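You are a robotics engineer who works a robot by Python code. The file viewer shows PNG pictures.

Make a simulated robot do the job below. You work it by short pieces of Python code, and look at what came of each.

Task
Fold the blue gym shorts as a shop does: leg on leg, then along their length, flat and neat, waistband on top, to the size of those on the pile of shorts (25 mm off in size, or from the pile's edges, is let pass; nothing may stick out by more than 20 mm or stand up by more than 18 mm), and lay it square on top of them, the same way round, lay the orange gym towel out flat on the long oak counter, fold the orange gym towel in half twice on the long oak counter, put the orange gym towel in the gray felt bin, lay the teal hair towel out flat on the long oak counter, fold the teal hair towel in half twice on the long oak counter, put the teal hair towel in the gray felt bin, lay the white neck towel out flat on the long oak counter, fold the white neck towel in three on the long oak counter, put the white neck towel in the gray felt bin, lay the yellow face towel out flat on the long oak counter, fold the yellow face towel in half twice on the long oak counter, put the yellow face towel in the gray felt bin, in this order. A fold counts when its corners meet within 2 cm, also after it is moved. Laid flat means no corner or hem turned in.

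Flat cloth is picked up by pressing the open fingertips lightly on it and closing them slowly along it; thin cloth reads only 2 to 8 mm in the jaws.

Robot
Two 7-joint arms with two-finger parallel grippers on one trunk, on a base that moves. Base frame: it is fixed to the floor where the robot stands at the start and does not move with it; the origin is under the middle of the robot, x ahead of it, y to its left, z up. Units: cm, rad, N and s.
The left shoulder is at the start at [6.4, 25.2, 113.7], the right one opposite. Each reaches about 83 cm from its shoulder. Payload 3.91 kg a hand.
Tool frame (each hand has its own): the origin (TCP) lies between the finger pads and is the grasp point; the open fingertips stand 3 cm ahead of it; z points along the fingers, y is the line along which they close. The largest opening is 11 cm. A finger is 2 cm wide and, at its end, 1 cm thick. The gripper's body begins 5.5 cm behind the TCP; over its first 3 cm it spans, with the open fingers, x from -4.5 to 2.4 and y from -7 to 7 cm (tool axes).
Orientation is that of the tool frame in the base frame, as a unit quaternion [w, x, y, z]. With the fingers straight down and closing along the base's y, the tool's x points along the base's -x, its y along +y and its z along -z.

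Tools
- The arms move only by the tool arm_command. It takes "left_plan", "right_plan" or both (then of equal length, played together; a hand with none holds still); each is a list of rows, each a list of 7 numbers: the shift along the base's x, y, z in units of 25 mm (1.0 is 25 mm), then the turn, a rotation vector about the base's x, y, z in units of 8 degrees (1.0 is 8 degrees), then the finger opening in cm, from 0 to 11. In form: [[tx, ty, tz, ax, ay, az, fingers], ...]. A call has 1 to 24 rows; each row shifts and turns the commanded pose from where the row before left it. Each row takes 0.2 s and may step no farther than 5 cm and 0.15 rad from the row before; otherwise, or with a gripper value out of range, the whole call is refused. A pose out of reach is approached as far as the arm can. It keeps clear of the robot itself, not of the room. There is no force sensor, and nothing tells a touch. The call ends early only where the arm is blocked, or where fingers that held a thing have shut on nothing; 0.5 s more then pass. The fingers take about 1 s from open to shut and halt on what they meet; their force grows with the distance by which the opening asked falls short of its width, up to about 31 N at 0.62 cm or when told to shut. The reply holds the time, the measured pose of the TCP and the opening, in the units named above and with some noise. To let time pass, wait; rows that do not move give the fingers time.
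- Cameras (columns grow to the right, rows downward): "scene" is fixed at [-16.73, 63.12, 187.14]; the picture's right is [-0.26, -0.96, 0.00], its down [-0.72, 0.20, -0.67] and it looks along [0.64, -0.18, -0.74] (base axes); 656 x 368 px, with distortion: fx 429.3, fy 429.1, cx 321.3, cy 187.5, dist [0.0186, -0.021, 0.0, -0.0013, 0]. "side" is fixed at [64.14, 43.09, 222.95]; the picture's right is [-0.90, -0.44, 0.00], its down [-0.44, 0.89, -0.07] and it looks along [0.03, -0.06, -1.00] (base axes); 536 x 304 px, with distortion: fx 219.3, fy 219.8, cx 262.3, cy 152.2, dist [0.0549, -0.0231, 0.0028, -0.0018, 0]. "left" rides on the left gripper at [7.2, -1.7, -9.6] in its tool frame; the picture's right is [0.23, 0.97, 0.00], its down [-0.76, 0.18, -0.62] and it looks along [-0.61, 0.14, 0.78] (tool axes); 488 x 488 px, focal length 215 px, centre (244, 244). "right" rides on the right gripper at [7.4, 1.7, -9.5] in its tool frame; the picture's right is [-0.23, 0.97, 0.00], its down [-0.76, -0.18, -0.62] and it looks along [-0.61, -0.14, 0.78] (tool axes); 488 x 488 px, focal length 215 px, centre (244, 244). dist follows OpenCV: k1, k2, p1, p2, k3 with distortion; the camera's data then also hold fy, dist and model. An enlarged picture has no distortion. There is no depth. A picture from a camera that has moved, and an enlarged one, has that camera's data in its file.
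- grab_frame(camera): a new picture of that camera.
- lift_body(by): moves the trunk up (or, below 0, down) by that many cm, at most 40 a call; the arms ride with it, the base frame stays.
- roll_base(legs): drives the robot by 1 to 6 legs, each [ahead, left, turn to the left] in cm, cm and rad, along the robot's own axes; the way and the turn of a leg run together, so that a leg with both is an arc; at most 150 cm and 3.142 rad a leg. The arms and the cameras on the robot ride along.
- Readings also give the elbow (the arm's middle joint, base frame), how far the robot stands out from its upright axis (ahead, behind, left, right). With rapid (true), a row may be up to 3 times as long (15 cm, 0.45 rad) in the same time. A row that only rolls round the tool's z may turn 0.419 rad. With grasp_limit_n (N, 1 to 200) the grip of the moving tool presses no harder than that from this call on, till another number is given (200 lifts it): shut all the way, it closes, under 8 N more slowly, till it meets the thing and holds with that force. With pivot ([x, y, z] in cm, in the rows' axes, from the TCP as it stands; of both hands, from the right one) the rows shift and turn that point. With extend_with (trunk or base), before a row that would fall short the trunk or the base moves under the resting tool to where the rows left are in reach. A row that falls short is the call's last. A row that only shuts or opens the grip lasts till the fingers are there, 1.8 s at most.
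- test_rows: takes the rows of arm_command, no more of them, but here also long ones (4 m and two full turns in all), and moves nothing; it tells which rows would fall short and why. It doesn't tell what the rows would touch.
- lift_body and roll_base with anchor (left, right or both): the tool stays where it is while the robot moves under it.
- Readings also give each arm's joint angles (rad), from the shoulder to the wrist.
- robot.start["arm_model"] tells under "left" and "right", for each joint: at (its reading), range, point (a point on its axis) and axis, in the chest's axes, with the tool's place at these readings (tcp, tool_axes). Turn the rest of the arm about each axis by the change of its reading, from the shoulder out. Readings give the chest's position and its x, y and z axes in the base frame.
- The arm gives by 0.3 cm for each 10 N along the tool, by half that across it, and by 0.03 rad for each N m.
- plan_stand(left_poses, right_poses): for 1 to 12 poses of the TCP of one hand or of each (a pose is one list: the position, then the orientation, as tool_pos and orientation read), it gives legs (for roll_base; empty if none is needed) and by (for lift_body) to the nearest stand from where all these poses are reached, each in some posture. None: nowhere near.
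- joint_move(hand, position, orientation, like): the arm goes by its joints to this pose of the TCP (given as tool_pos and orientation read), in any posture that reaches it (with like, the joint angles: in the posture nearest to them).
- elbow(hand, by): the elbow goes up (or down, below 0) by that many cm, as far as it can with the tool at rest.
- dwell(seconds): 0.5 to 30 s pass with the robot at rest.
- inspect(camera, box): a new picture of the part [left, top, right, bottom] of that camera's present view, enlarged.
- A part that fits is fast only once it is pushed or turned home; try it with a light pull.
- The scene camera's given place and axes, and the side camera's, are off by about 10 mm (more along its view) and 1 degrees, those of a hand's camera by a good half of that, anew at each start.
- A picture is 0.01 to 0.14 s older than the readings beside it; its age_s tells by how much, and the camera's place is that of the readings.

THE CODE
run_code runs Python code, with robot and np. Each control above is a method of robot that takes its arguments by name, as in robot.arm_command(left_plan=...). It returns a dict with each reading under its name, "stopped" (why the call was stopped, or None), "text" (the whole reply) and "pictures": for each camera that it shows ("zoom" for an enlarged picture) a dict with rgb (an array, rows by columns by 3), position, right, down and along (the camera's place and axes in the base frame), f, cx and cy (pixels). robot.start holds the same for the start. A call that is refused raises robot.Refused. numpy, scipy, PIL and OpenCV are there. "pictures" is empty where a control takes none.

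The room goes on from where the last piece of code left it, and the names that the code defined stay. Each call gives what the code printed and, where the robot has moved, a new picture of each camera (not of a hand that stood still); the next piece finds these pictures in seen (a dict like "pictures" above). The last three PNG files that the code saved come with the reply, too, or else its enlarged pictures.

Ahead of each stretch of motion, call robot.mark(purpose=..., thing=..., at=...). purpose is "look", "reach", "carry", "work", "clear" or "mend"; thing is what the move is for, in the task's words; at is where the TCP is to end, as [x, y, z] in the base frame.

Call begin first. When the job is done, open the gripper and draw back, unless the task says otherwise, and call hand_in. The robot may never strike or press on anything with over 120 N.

Request:
begin()

```text
The code runs in /workdir/runs/start0.
time: 0.0
left_tool_pos: [34.71, 48.35, 111.48]
left_orientation: [-0.001, -0.004, 1.0, 0.0]
left_gripper_width: 11.0
left_joint angles: [0.784, 2.025, -0.115, 1.976, 2.058, -1.602, 0.321]
left_elbow: [4.81, 55.29, 128.2]
right_tool_pos: [29.59, 5.2, 118.64]
right_orientation: [0.001, -0.002, 1.0, -0.004]
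right_gripper_width: 11.0
right_joint angles: [2.615, 0.073, -1.347, 1.77, -0.951, 1.693, -1.347]
right_elbow: [34.02, -24.69, 132.5]
trunk travel left (down, up): [-40.0, 11.4]
robot x, y, heading: [0.3, -0.16, -0.001]
stands out: [41.0, 29.0, 63.0, 32.0]
chest position: [4.59, 0.0, 114.59]
chest axes: [[0.8928, 0.0, -0.4504], [0.0, 1.0, 0.0], [0.4504, 0.0, 0.8928]]
at 0 s; pictures: scene, right, left, side
```

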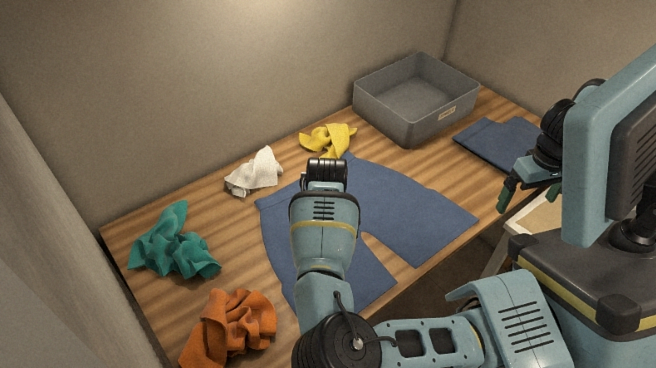

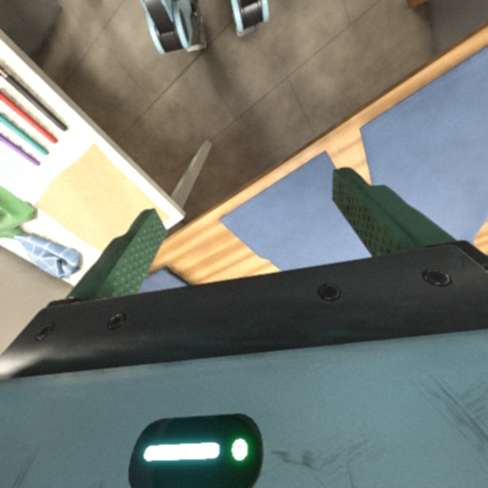

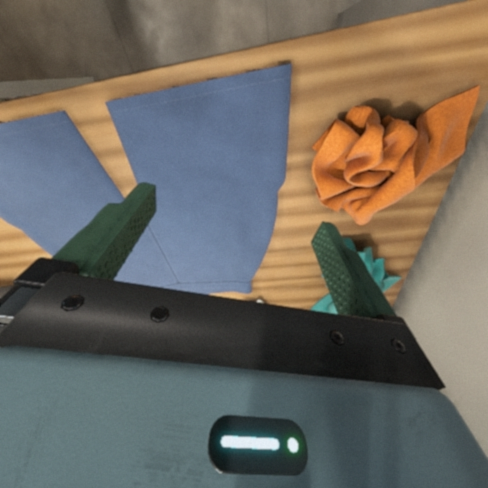

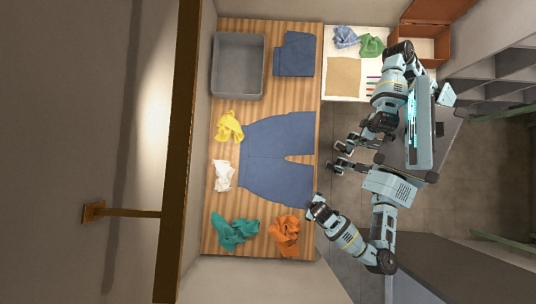

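```python
print(robot.start.keys())
for k,v in robot.start.items():
    if k not in('pictures','text'): print(k,v)
for c,p in robot.start['pictures'].items():
    print(c,{k:v for k,v in p.items() if k!='rgb'})
r=robot.inspect(camera='side',box=[190,0,350,140])
r=robot.inspect(camera='side',box=[190,130,350,270])
r=robot.inspect(camera='scene',box=[340,40,560,200])
print({k:v for k,v in r['pictures']['zoom'].items() if k!='rgb'}, r['pictures']['zoom']['rgb'].shape)
```

```text
dict_keys(['stopped', 'text', 'time', 'left_tool_pos', 'left_orientation', 'left_gripper_width', 'left_joint angles', 'left_elbow', 'right_tool_pos', 'right_orientation', 'right_gripper_width', 'right_joint angles', 'right_elbow', 'trunk travel left (down, up)', 'robot x, y, heading', 'stands out', 'chest position', 'chest axes', 'pictures', 'arm_model'])
stopped None
time 0.0
left_tool_pos [34.71, 48.35, 111.48]
left_orientation [-0.001, -0.004, 1.0, 0.0]
left_gripper_width 11.0
left_joint angles [0.784, 2.025, -0.115, 1.976, 2.058, -1.602, 0.321]
left_elbow [4.81, 55.29, 128.2]
right_tool_pos [29.59, 5.2, 118.64]
right_orientation [0.001, -0.002, 1.0, -0.004]
right_gripper_width 11.0
right_joint angles [2.615, 0.073, -1.347, 1.77, -0.951, 1.693, -1.347]
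right_elbow [34.02, -24.69, 132.5]
trunk travel left (down, up) [-40.0, 11.4]
robot x, y, heading [0.3, -0.16, -0.001]
stands out [41.0, 29.0, 63.0, 32.0]
chest position [4.59, 0.0, 114.59]
chest axes [[0.8928, 0.0, -0.4504], [0.0, 1.0, 0.0], [0.4504, 0.0, 0.8928]]
arm_model {'left': {'at': [0.78383, 2.02528, -0.11589, 1.97606, 2.05722, -1.60204, 0.32062], 'range': [[-1.15192, 2.96706], [-0.40143, 2.56563], [-2.56563, 2.56563], [0.03491, 2.51327], [-2.86234, 2.86234], [-2.00713, 2.00713], [-3.00197, 3.00197]], 'point': [[2.0, 18.2, 0.0], [2.0, 25.2, 0.0], [-1.09, 34.17, 3.1], [-5.98, 55.25, 12.23], [2.3, 54.77, 18.3], [19.77, 48.34, 27.78], [22.23, 48.34, 22.87]], 'axis': [[0.0, -1.0, 0.0], [0.7083, 0.0, 0.7059], [0.3099, -0.8985, -0.3109], [0.5481, 0.4361, -0.7138], [-0.8362, 0.3075, -0.4542], [-0.2752, -0.9515, -0.1376], [-0.4481, 0.0003, 0.894]], 'slides': [False, False, False, False, False, False, False], 'tcp': [28.28, 48.34, 10.8], 'tool_axes': [[-0.8939, -0.0078, -0.4481], [-0.0069, 1.0, -0.0038], [0.4481, -0.0003, -0.894]]}, 'right': {'at': [2.61503, 0.07348, -1.34792, 1.76959, -0.95103, 1.69262, -1.34687], 'range': [[-1.15192, 2.96706], [-0.40143, 2.56563], [-2.56563, 2.56563], [0.03491, 2.51327], [-2.86234, 2.86234], [-2.00713, 2.00713], [-3.00197, 3.00197]], 'point': [[2.0, -18.2, 0.0], [2.0, -25.2, 0.0], [7.0, -25.93, 8.61], [18.21, -24.72, 29.21], [17.13, -14.85, 31.84], [11.88, 5.37, 31.83], [14.37, 5.33, 26.92]], 'axis': [[0.0, -1.0, 0.0], [0.8645, 0.0, -0.5026], [0.5012, -0.0734, 0.8622], [-0.8513, -0.2204, 0.4761], [-0.2511, 0.968, -0.0008], [-0.8695, -0.2259, -0.4392], [0.4527, -0.0088, -0.8916]], 'slides': [False, False, False, False, False, False, False], 'tcp': [20.49, 5.21, 14.88], 'tool_axes': [[-0.8917, -0.0039, -0.4527], [0.0005, 1.0, -0.0096], [0.4527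, -0.0088, -0.8916]]}}
scene {'position': array([-16.73,  63.12, 187.14]), 'right': array([-0.2636, -0.9646,  0.    ]), 'down': array([-0.7174,  0.196 , -0.6686]), 'along': array([ 0.6449, -0.1762, -0.7437]), 'f': 429.3, 'cx': 321.3, 'cy': 187.5, 'fy': 429.1, 'dist': array([ 0.0186, -0.021 ,  0.    , -0.0013,  0.    ]), 'model': 'radial', 'age_s': 0.073}
right {'position': array([ 22.11,   6.96, 128.04]), 'right': array([ 0.2233,  0.9747, -0.0106]), 'down': array([ 0.7604, -0.1673,  0.6275]), 'along': array([ 0.6098, -0.1482, -0.7786]), 'f': 214.7, 'cx': 244.0, 'cy': 244.0, 'age_s': 0.035}
left {'position': array([ 27.58,  46.58, 121.02]), 'right': array([-0.235 ,  0.972 , -0.0024]), 'down': array([0.7616, 0.1856, 0.621 ]), 'along': array([ 0.604 ,  0.1441, -0.7838]), 'f': 214.7, 'cx': 244.0, 'cy': 244.0, 'age_s': 0.03}
side {'position': array([ 64.14,  43.09, 222.95]), 'right': array([-0.8964, -0.4433,  0.    ]), 'down': array([-0.4423,  0.8943, -0.0673]), 'along': array([ 0.0298, -0.0603, -0.9977]), 'f': 219.3, 'cx': 262.3, 'cy': 152.2, 'fy': 219.8, 'dist': array([ 0.0549, -0.0231,  0.0028, -0.0018,  0.    ]), 'model': 'radial', 'age_s': 0.066}
{'position': array([-16.73,  63.12, 187.14]), 'right': array([-0.2636, -0.9646,  0.    ]), 'down': array([-0.7174,  0.196 , -0.6686]), 'along': array([ 0.6449, -0.1762, -0.7437]), 'f': 1001.7, 'cx': 28.0, 'cy': 343.7, 'age_s': 0.073} (373, 656, 3)
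at 0 s; pictures: 002_zoom.png, 003_zoom.png, 004_zoom.png
```

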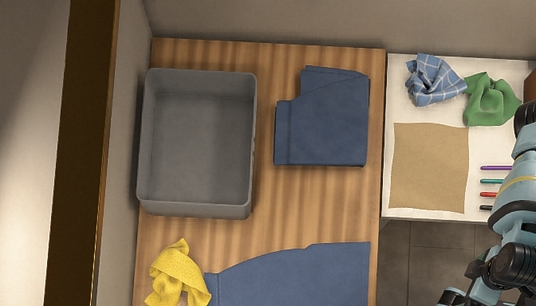

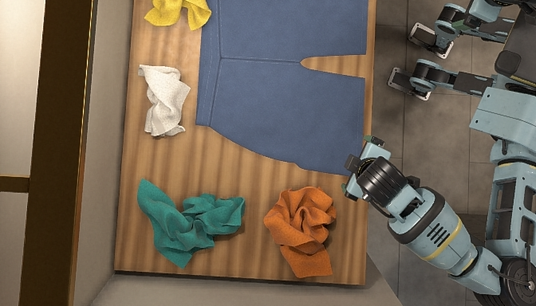

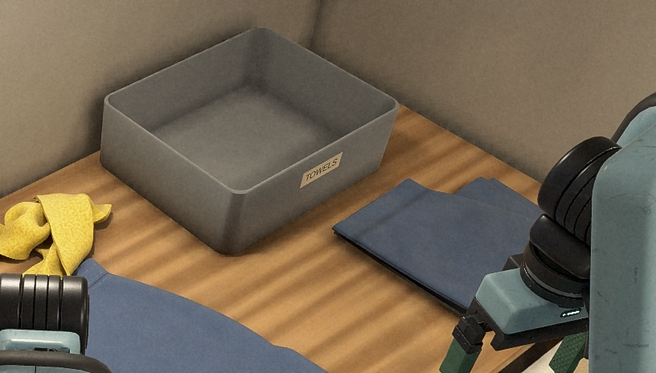

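```python
import cv2, numpy as np
from PIL import Image, ImageDraw
from scipy.spatial.transform import Rotation as Rot
def ray(p,u,v):
    fx=p['f']; fy=p.get('fy',fx)
    if 'dist' in p and p['dist'] is not None:
        K=np.array([[fx,0,p['cx']],[0,fy,p['cy']],[0,0,1.]])
        x,y=cv2.undistortPoints(np.array([[[u,v]]],float),K,np.array(p['dist'],float))[0,0]
    else:
        x=(u-p['cx'])/fx; y=(v-p['cy'])/fy
    d=np.array(p['right'])*x+np.array(p['down'])*y+np.array(p['along'])
    return np.array(p['position'],float),d/np.linalg.norm(d)
def onz(p,u,v,z):
    o,d=ray(p,u,v); return o+d*(z-o[2])/d[2]
def proj(p,P):
    P=np.asarray(P,float); q=P-np.array(p['position'])
    X=q@np.array(p['right']);Y=q@np.array(p['down']);Z=q@np.array(p['along'])
    x=X/Z;y=Y/Z
    if 'dist' in p and p['dist'] is not None:
        k1,k2,p1,p2,k3=p['dist']; r2=x*x+y*y; s=1+k1*r2+k2*r2**2+k3*r2**3
        x,y=x*s+2*p1*x*y+p2*(r2+2*x*x), y*s+p1*(r2+2*y*y)+2*p2*x*y
    u=p['f']*x+p['cx']; v=p.get('fy',p['f'])*y+p['cy']
    u=np.where(Z>0,u,-1e4)
    return np.stack([u,v],-1)
def tri(*obs):
    A=np.zeros((3,3));b=np.zeros(3);rs=[]
    for p,u,v in obs:
        o,d=ray(p,u,v);M=np.eye(3)-np.outer(d,d);A+=M;b+=M@o;rs.append((o,M))
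    X=np.linalg.solve(A,b)
    return X.round(2),[round(float(np.linalg.norm(M@(X-o))),2) for o,M in rs]
def zoom(cam,box):
    return robot.inspect(camera=cam,box=list(box))['pictures']['zoom']
def save(p,name,s=1):
    im=Image.fromarray(p['rgb'] if isinstance(p,dict) else p)
    if s!=1: im=im.resize((int(im.width*s),int(im.height*s)),Image.BICUBIC)
    im.save(name)
P0=robot.start['pictures']
z1=zoom('side',[255,20,345,85]); z2=zoom('scene',[440,90,550,190])
save(z1,'a.png',2);save(z2,'b.png',2);save(P0['left'],'c.png',2)
print(z1['rgb'].shape,z2['rgb'].shape)
```

```text
(306, 536, 3) (373, 656, 3)
at 0 s; pictures: a.png, b.png, c.png
```

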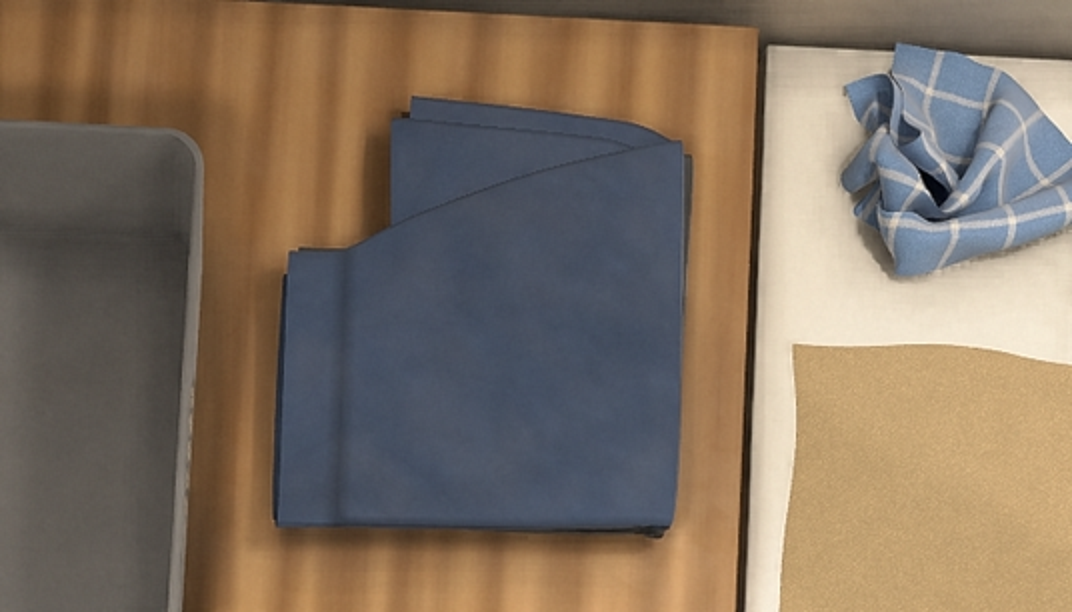

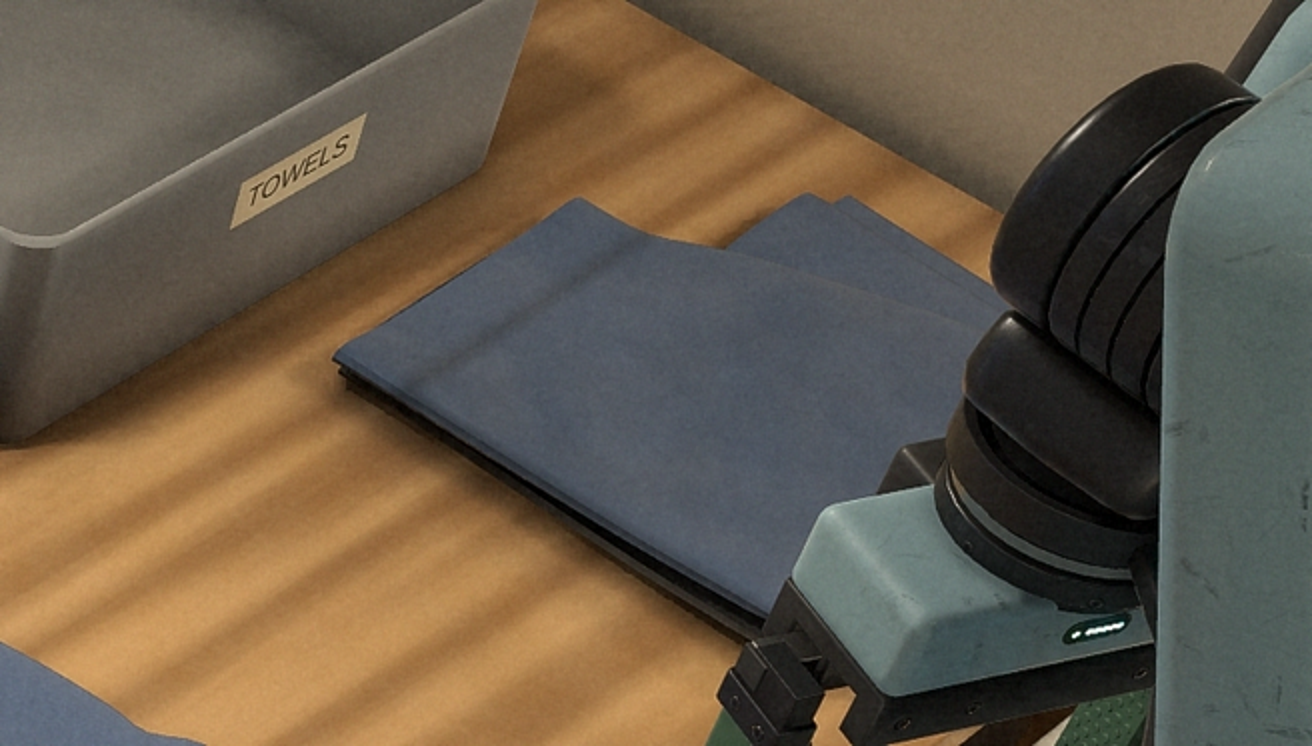

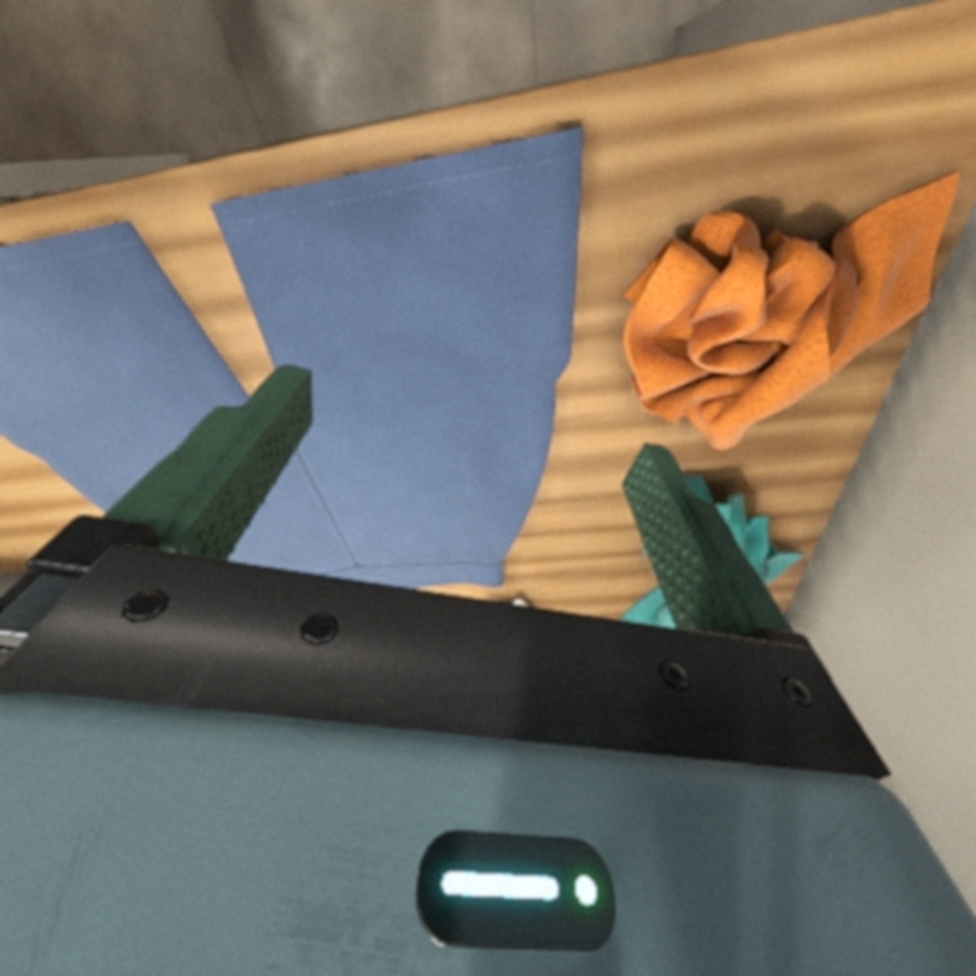

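```python
z3=zoom('side',[200,100,340,220]); z4=zoom('scene',[230,130,500,330])
save(z3,'a.png',2);save(z4,'b.png',2);save(P0['right'],'c.png',2)
```

```text
at 0 s; pictures: a.png, b.png, c.png
```

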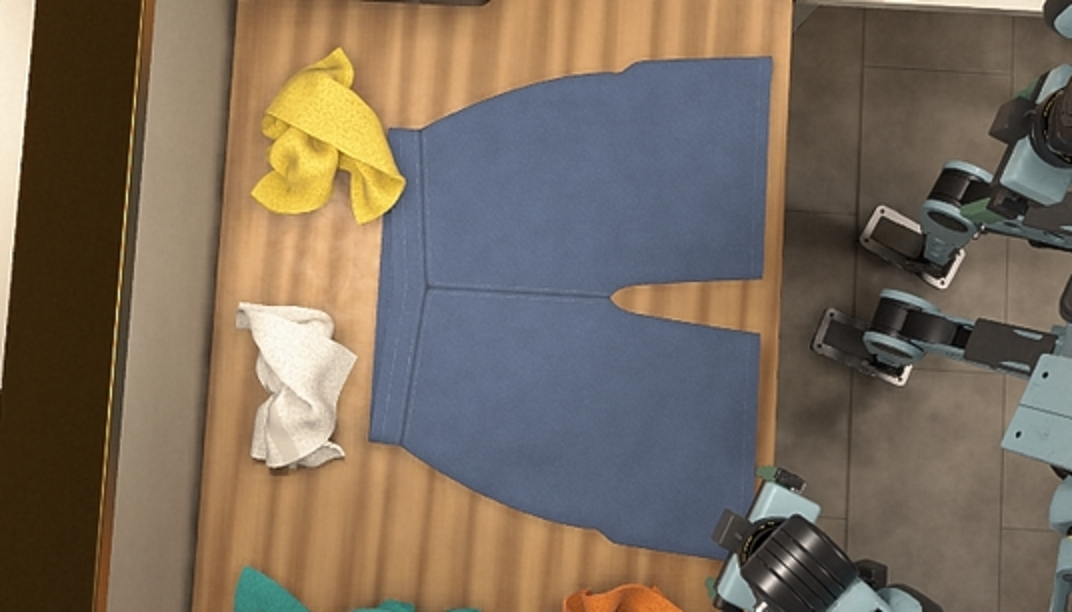

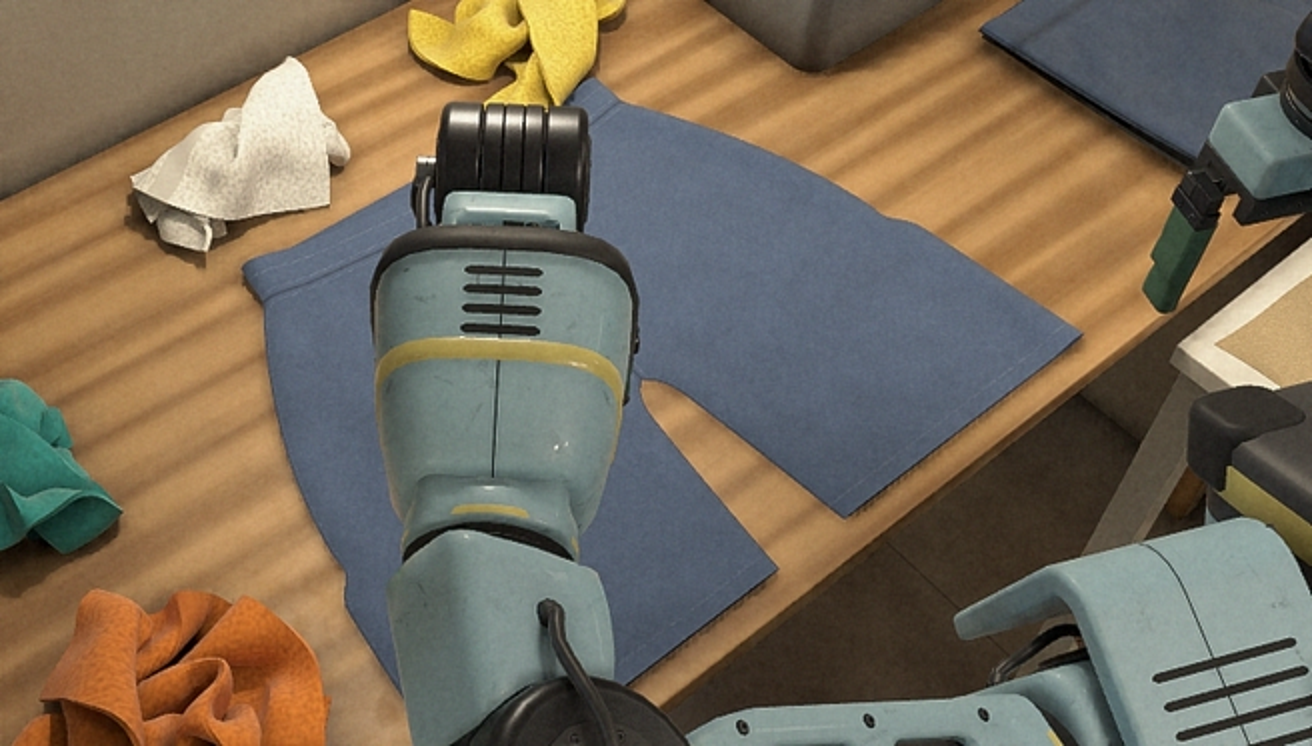

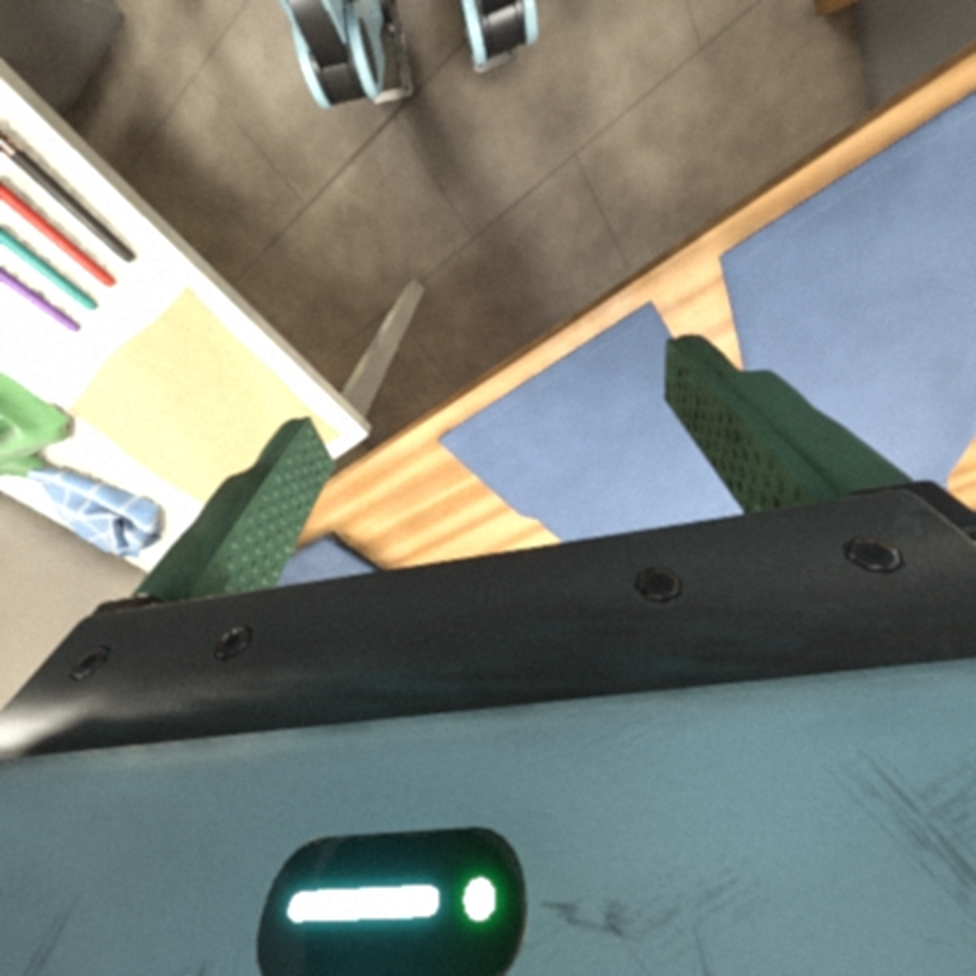

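```python
L0=P0['left'];R0=P0['right']
pts={
'Rhem_out':[(z3,772,57),(z4,1082,334),(R0,440,439)],
'Rhem_in':[(z3,762,278),(z4,846,517),(R0,651,301),(L0,130,222)],
'Lhem_in':[(z3,760,334),(z4,777,569),(R0,720,257),(L0,213,205)],
'Lwaist':[(z3,369,440),(z4,243,266),(L0,501,584)],
'crotch':[(z3,612,298),(z4,642,380)],
'Rwaist':[(z3,389,128),(z4,591,77)],
'Rnotch':[(z3,637,62),(z4,916,223),(R0,540,519)],
'Lnotch':[(z3,613,541),(z4,345,603),(L0,570,360)],
'pileA':[(z1,276,524),(z2,333,356)],
'pileB':[(z1,289,251),(z2,579,197)],
'pileC':[(z1,392,118),(z2,808,193)],
}
for k,o in pts.items():
    o=[(p,(u+.5)/2-.5,(v+.5)/2-.5) for p,u,v in o]
    pts[k]=o
    print(k,tri(*o))
```

```text
Rhem_out (array([48.96, -5.48, 81.83]), [0.46, 0.09, 0.55])
Rhem_in (array([38.19, 20.37, 81.5 ]), [0.62, 0.07, 0.47, 0.49])
Lhem_in (array([35.49, 26.89, 81.35]), [0.63, 0.18, 0.45, 0.53])
Lwaist (array([73.27, 60.17, 82.79]), [0.59, 0.48, 0.89])
crotch (array([53.74, 31.54, 82.38]), [0.07, 0.07])
Rwaist (array([88.25, 24.84, 82.83]), [0.01, 0.01])
Rnotch (array([63.58,  3.76, 83.37]), [0.43, 0.87, 0.69])
Lnotch (array([40.79, 58.22, 81.88]), [0.39, 0.33, 0.63])
pileA (array([ 84.21, -13.14,  83.4 ]), [0.26, 0.26])
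pileB (array([ 91.84, -30.71,  83.54]), [0.26, 0.26])
pileC (array([ 89.78, -42.85,  82.82]), [0.3, 0.3])
at 0 s; pictures: none, as the robot has not moved
```

```python
TH=np.radians(22.8)
U=np.array([np.cos(TH),np.sin(TH),0]);V=np.array([-np.sin(TH),np.cos(TH),0]);Zv=np.array([0,0,1.])
ZC=81.2
def W(u,v,z): return u*U+v*V+z*Zv
def C(P): P=np.asarray(P,float); return np.array([P@U,P@V,P[2]])
def ortho(ps,u0,u1,v0,v1,z=None,s=8,grid=10,name=None):
    z=ZC if z is None else z
    if isinstance(ps,dict): ps=[ps]
    H=int((u1-u0)*s);Wd=int((v1-v0)*s)
    uu=u1-(np.arange(H)+.5)/s; vv=v1-(np.arange(Wd)+.5)/s
    P=uu[:,None,None]*U+vv[None,:,None]*V+z*Zv
    out=np.zeros((H,Wd,3),np.uint8)
    for p in ps:
        q=proj(p,P).astype(np.float32)
        im=cv2.remap(p['rgb'],q[...,0],q[...,1],cv2.INTER_CUBIC)
        h,w=p['rgb'].shape[:2]
        m=(q[...,0]>=0)&(q[...,0]<=w-1)&(q[...,1]>=0)&(q[...,1]<=h-1)
        out[m]=im[m]
    raw=out.copy()
    if name:
        im=Image.fromarray(out);d=ImageDraw.Draw(im,'RGBA')
        if grid:
            for u in np.arange(np.ceil(u0/grid)*grid,u1,grid):
                y=(u1-u)*s; d.line([(0,y),(Wd,y)],fill=(255,255,255,60)); d.text((2,y-11),'%g'%u,fill=(255,255,0,255))
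            for v in np.arange(np.ceil(v0/grid)*grid,v1,grid):
                x=(v1-v)*s; d.line([(x,0),(x,H)],fill=(255,255,255,60)); d.text((x+2,2),'%g'%v,fill=(0,255,255,255))
        im.save(name)
    return raw
def sidetiles():
    return [zoom('side',b) for b in ([190,0,350,92],[190,85,350,177],[190,170,350,262])]
st=sidetiles()
ortho([P0['side']]+st,0,125,-90,90,s=8,name='a.png')
ortho([P0['scene'],z4],0,125,-90,90,s=8,name='b.png')
```

```text
at 0 s; pictures: a.png, b.png
```

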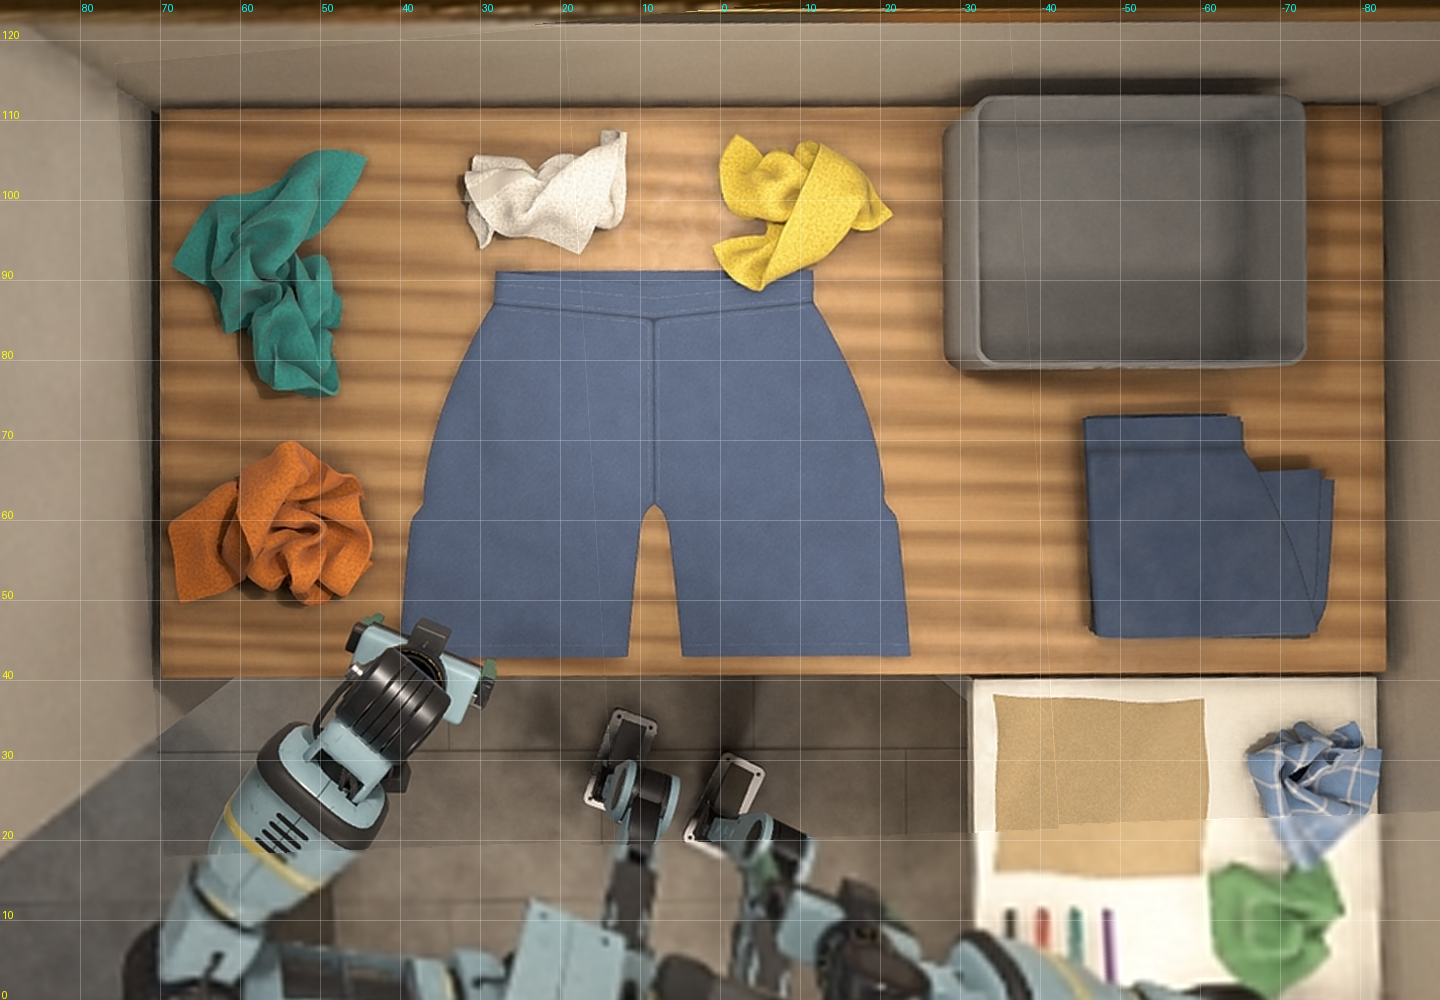

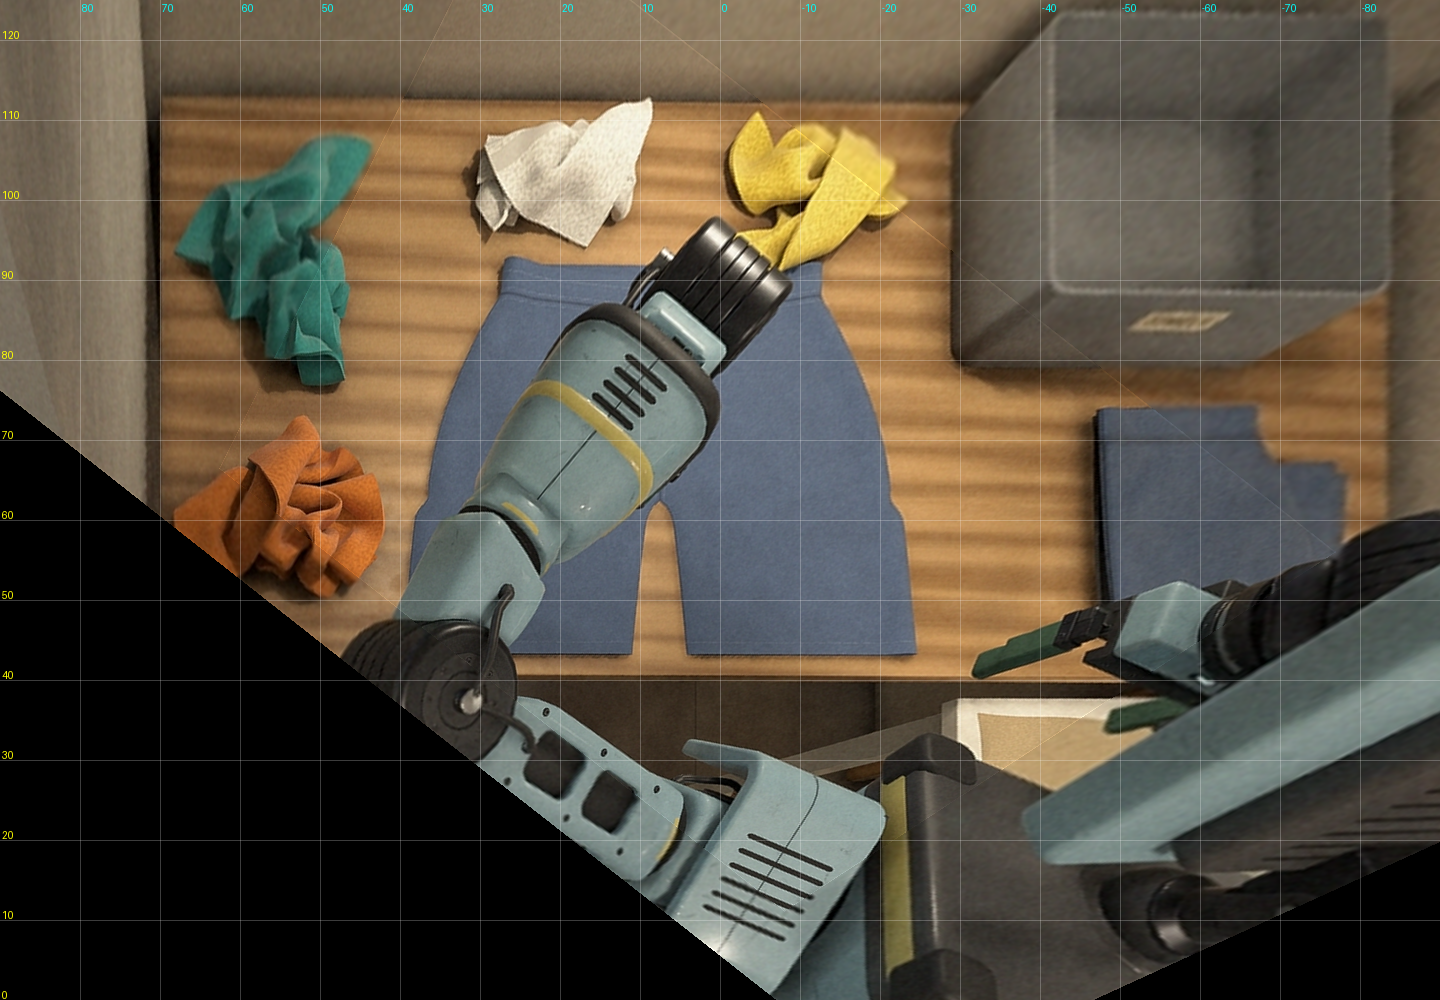

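```python
za=zoom('side',[290,30,536,290]); zb=zoom('side',[60,0,260,304]); zc=zoom('right',[0,0,488,250])
save(za,'a.png',2);save(zb,'b.png',2);save(P0['scene'],'c.png',2)
def q_of(R): 
    x,y,z,w=Rot.from_matrix(R).as_quat(); return [w,x,y,z]
def R_of(q): return Rot.from_quat([q[1],q[2],q[3],q[0]]).as_matrix()
RC=np.stack([U,V,Zv],1)
def ori(yaw=0,pitch=0,roll=0):
    # counter frame. yaw 0: fingers down closing along v, camera towards robot. pitch>0: fingers lean to tool -x (forward); roll>0: fingers lean to tool +y
    R0_=np.diag([-1.,1,-1])
    return RC@Rot.from_euler('z',yaw,degrees=True).as_matrix()@Rot.from_euler('y',-pitch,degrees=True).as_matrix()@Rot.from_euler('x',roll,degrees=True).as_matrix()@R0_
print(RC.T@ori(0,30,0)[:,2],RC.T@ori(0,0,30)[:,2])
def pose(u,v,z,R): return list(map(float,W(u,v,z)))+list(map(float,q_of(R)))
print(robot.plan_stand(left_poses=[pose(88,26,84,ori(-90,0,0)),pose(88,-10,85,ori(-90,0,0))],right_poses=[pose(46,38,84,ori(90,0,0)),pose(46,-22,85,ori(90,0,0))]))
print(robot.plan_stand(right_poses=[pose(95,-48,90,ori(0,30,0))]))
```

```text
[ 5.00000000e-01  8.73244544e-18 -8.66025404e-01] [ 1.28078515e-17  5.00000000e-01 -8.66025404e-01]
{'stopped': None, 'text': 'legs: None\nby: None', 'legs': None, 'by': None, 'pictures': {}}
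{'stopped': None, 'text': 'legs: [[30.0, 7.5, 0.0], [0.0, 0.0, 0.524]]\nby: 0.0', 'legs': [[30.0, 7.5, 0.0], [0.0, 0.0, 0.524]], 'by': 0.0, 'pictures': {}}
at 0 s; pictures: scene, side, a.png, b.png, c.png
```

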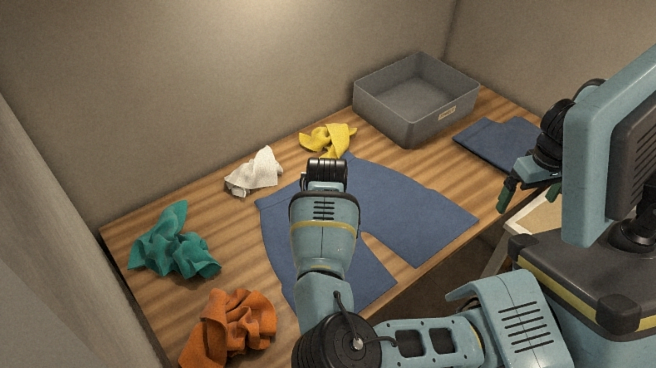

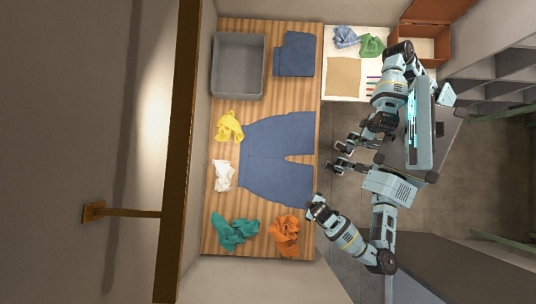

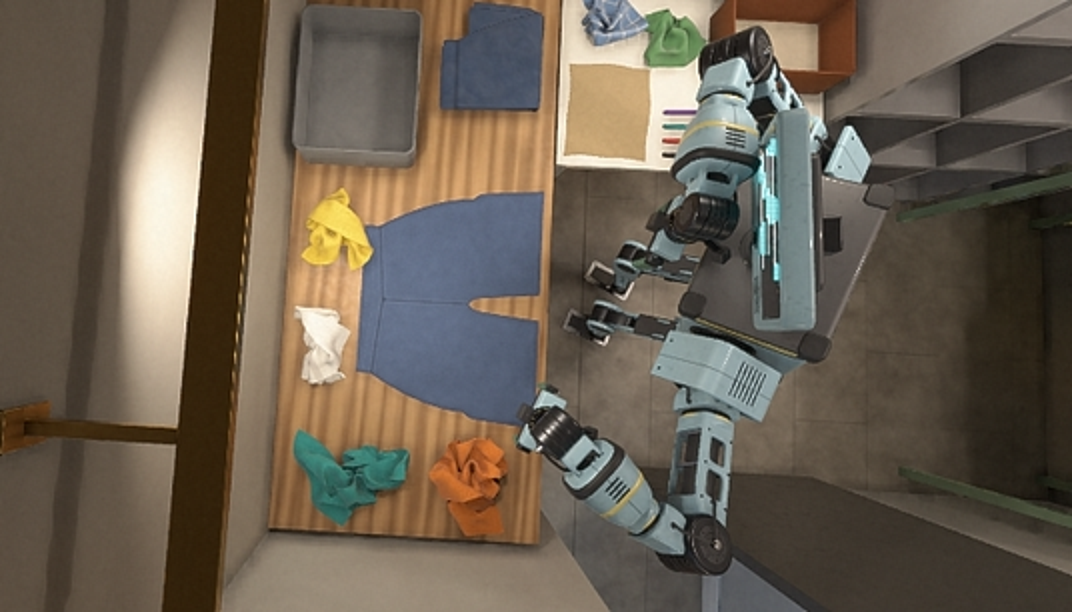

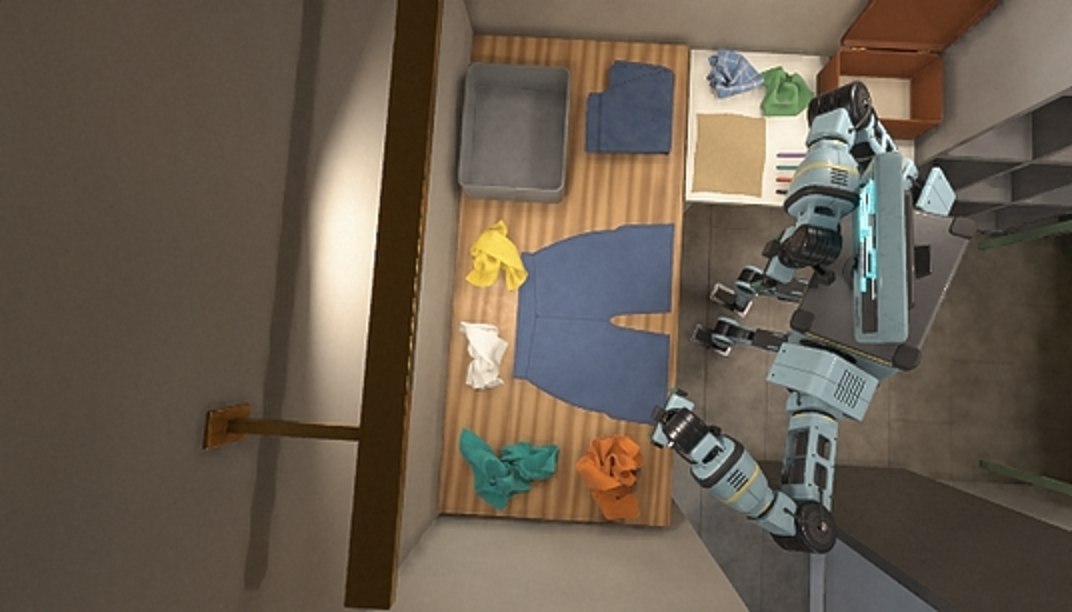

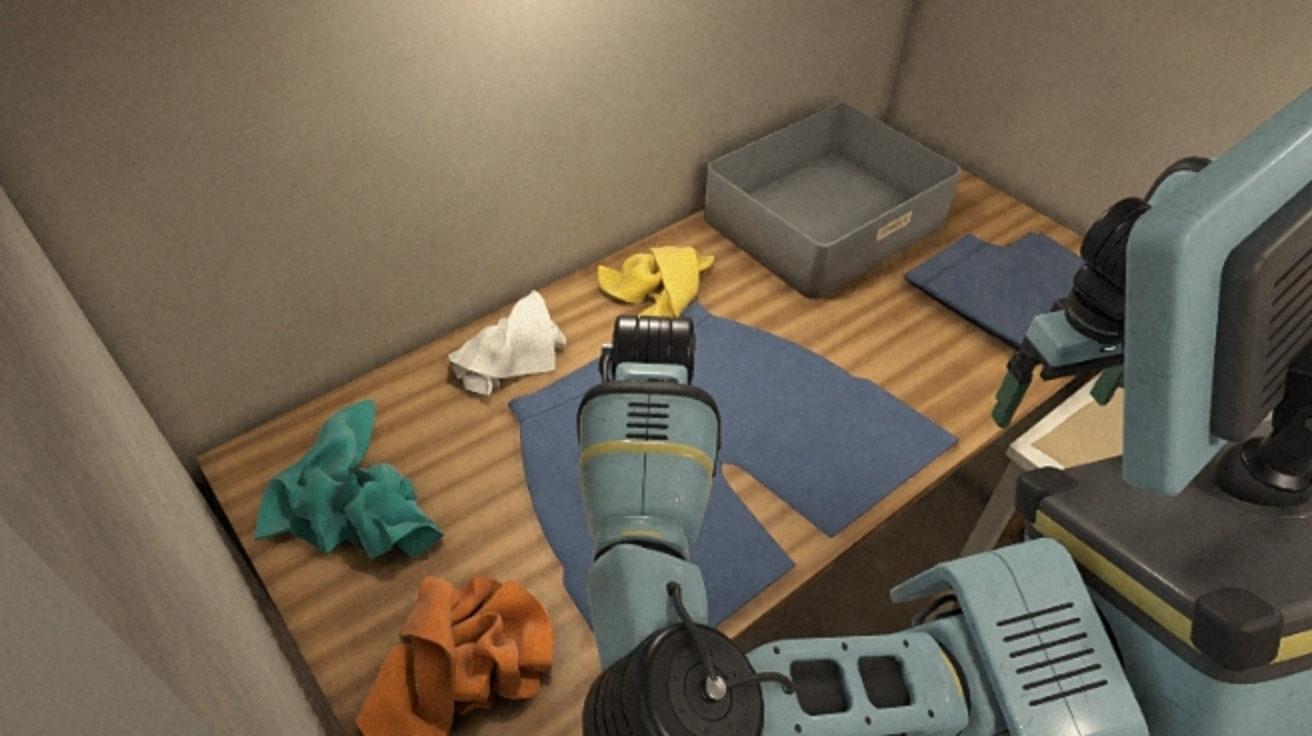

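```python
ze=zoom('side',[310,110,400,190]); zf=zoom('right',[110,0,310,100])
save(ze,'a.png',2);save(zf,'b.png',2)
def h(u,v): return (u+.5)/2-.5,(v+.5)/2-.5
print('cab floor',C(onz(za,*h(640,468),0)),C(onz(za,*h(830,478),0)))
print('white table corner',tri((z4,*h(1178,347)),(R0,*h(370,428)),(za,*h(560,167))), C(tri((z4,*h(1178,347)),(R0,*h(370,428)),(za,*h(560,167)))[0]))
zg=zoom('side',[200,20,290,110]); zh=zoom('scene',[345,45,495,155])
save(np.vstack([np.pad(zg['rgb'],((0,0),(0,120),(0,0))),zh['rgb']]),'c.png',2)
```

```text
cab floor [-20.68905207  67.88987572   0.        ] [-99.55983407  67.12282605   0.        ]
white table corner (array([ 47.69, -15.18,  78.09]), [0.26, 0.59, 0.39]) [ 38.0811671  -32.47450096  78.09      ]
at 0 s; pictures: a.png, b.png, c.png
```

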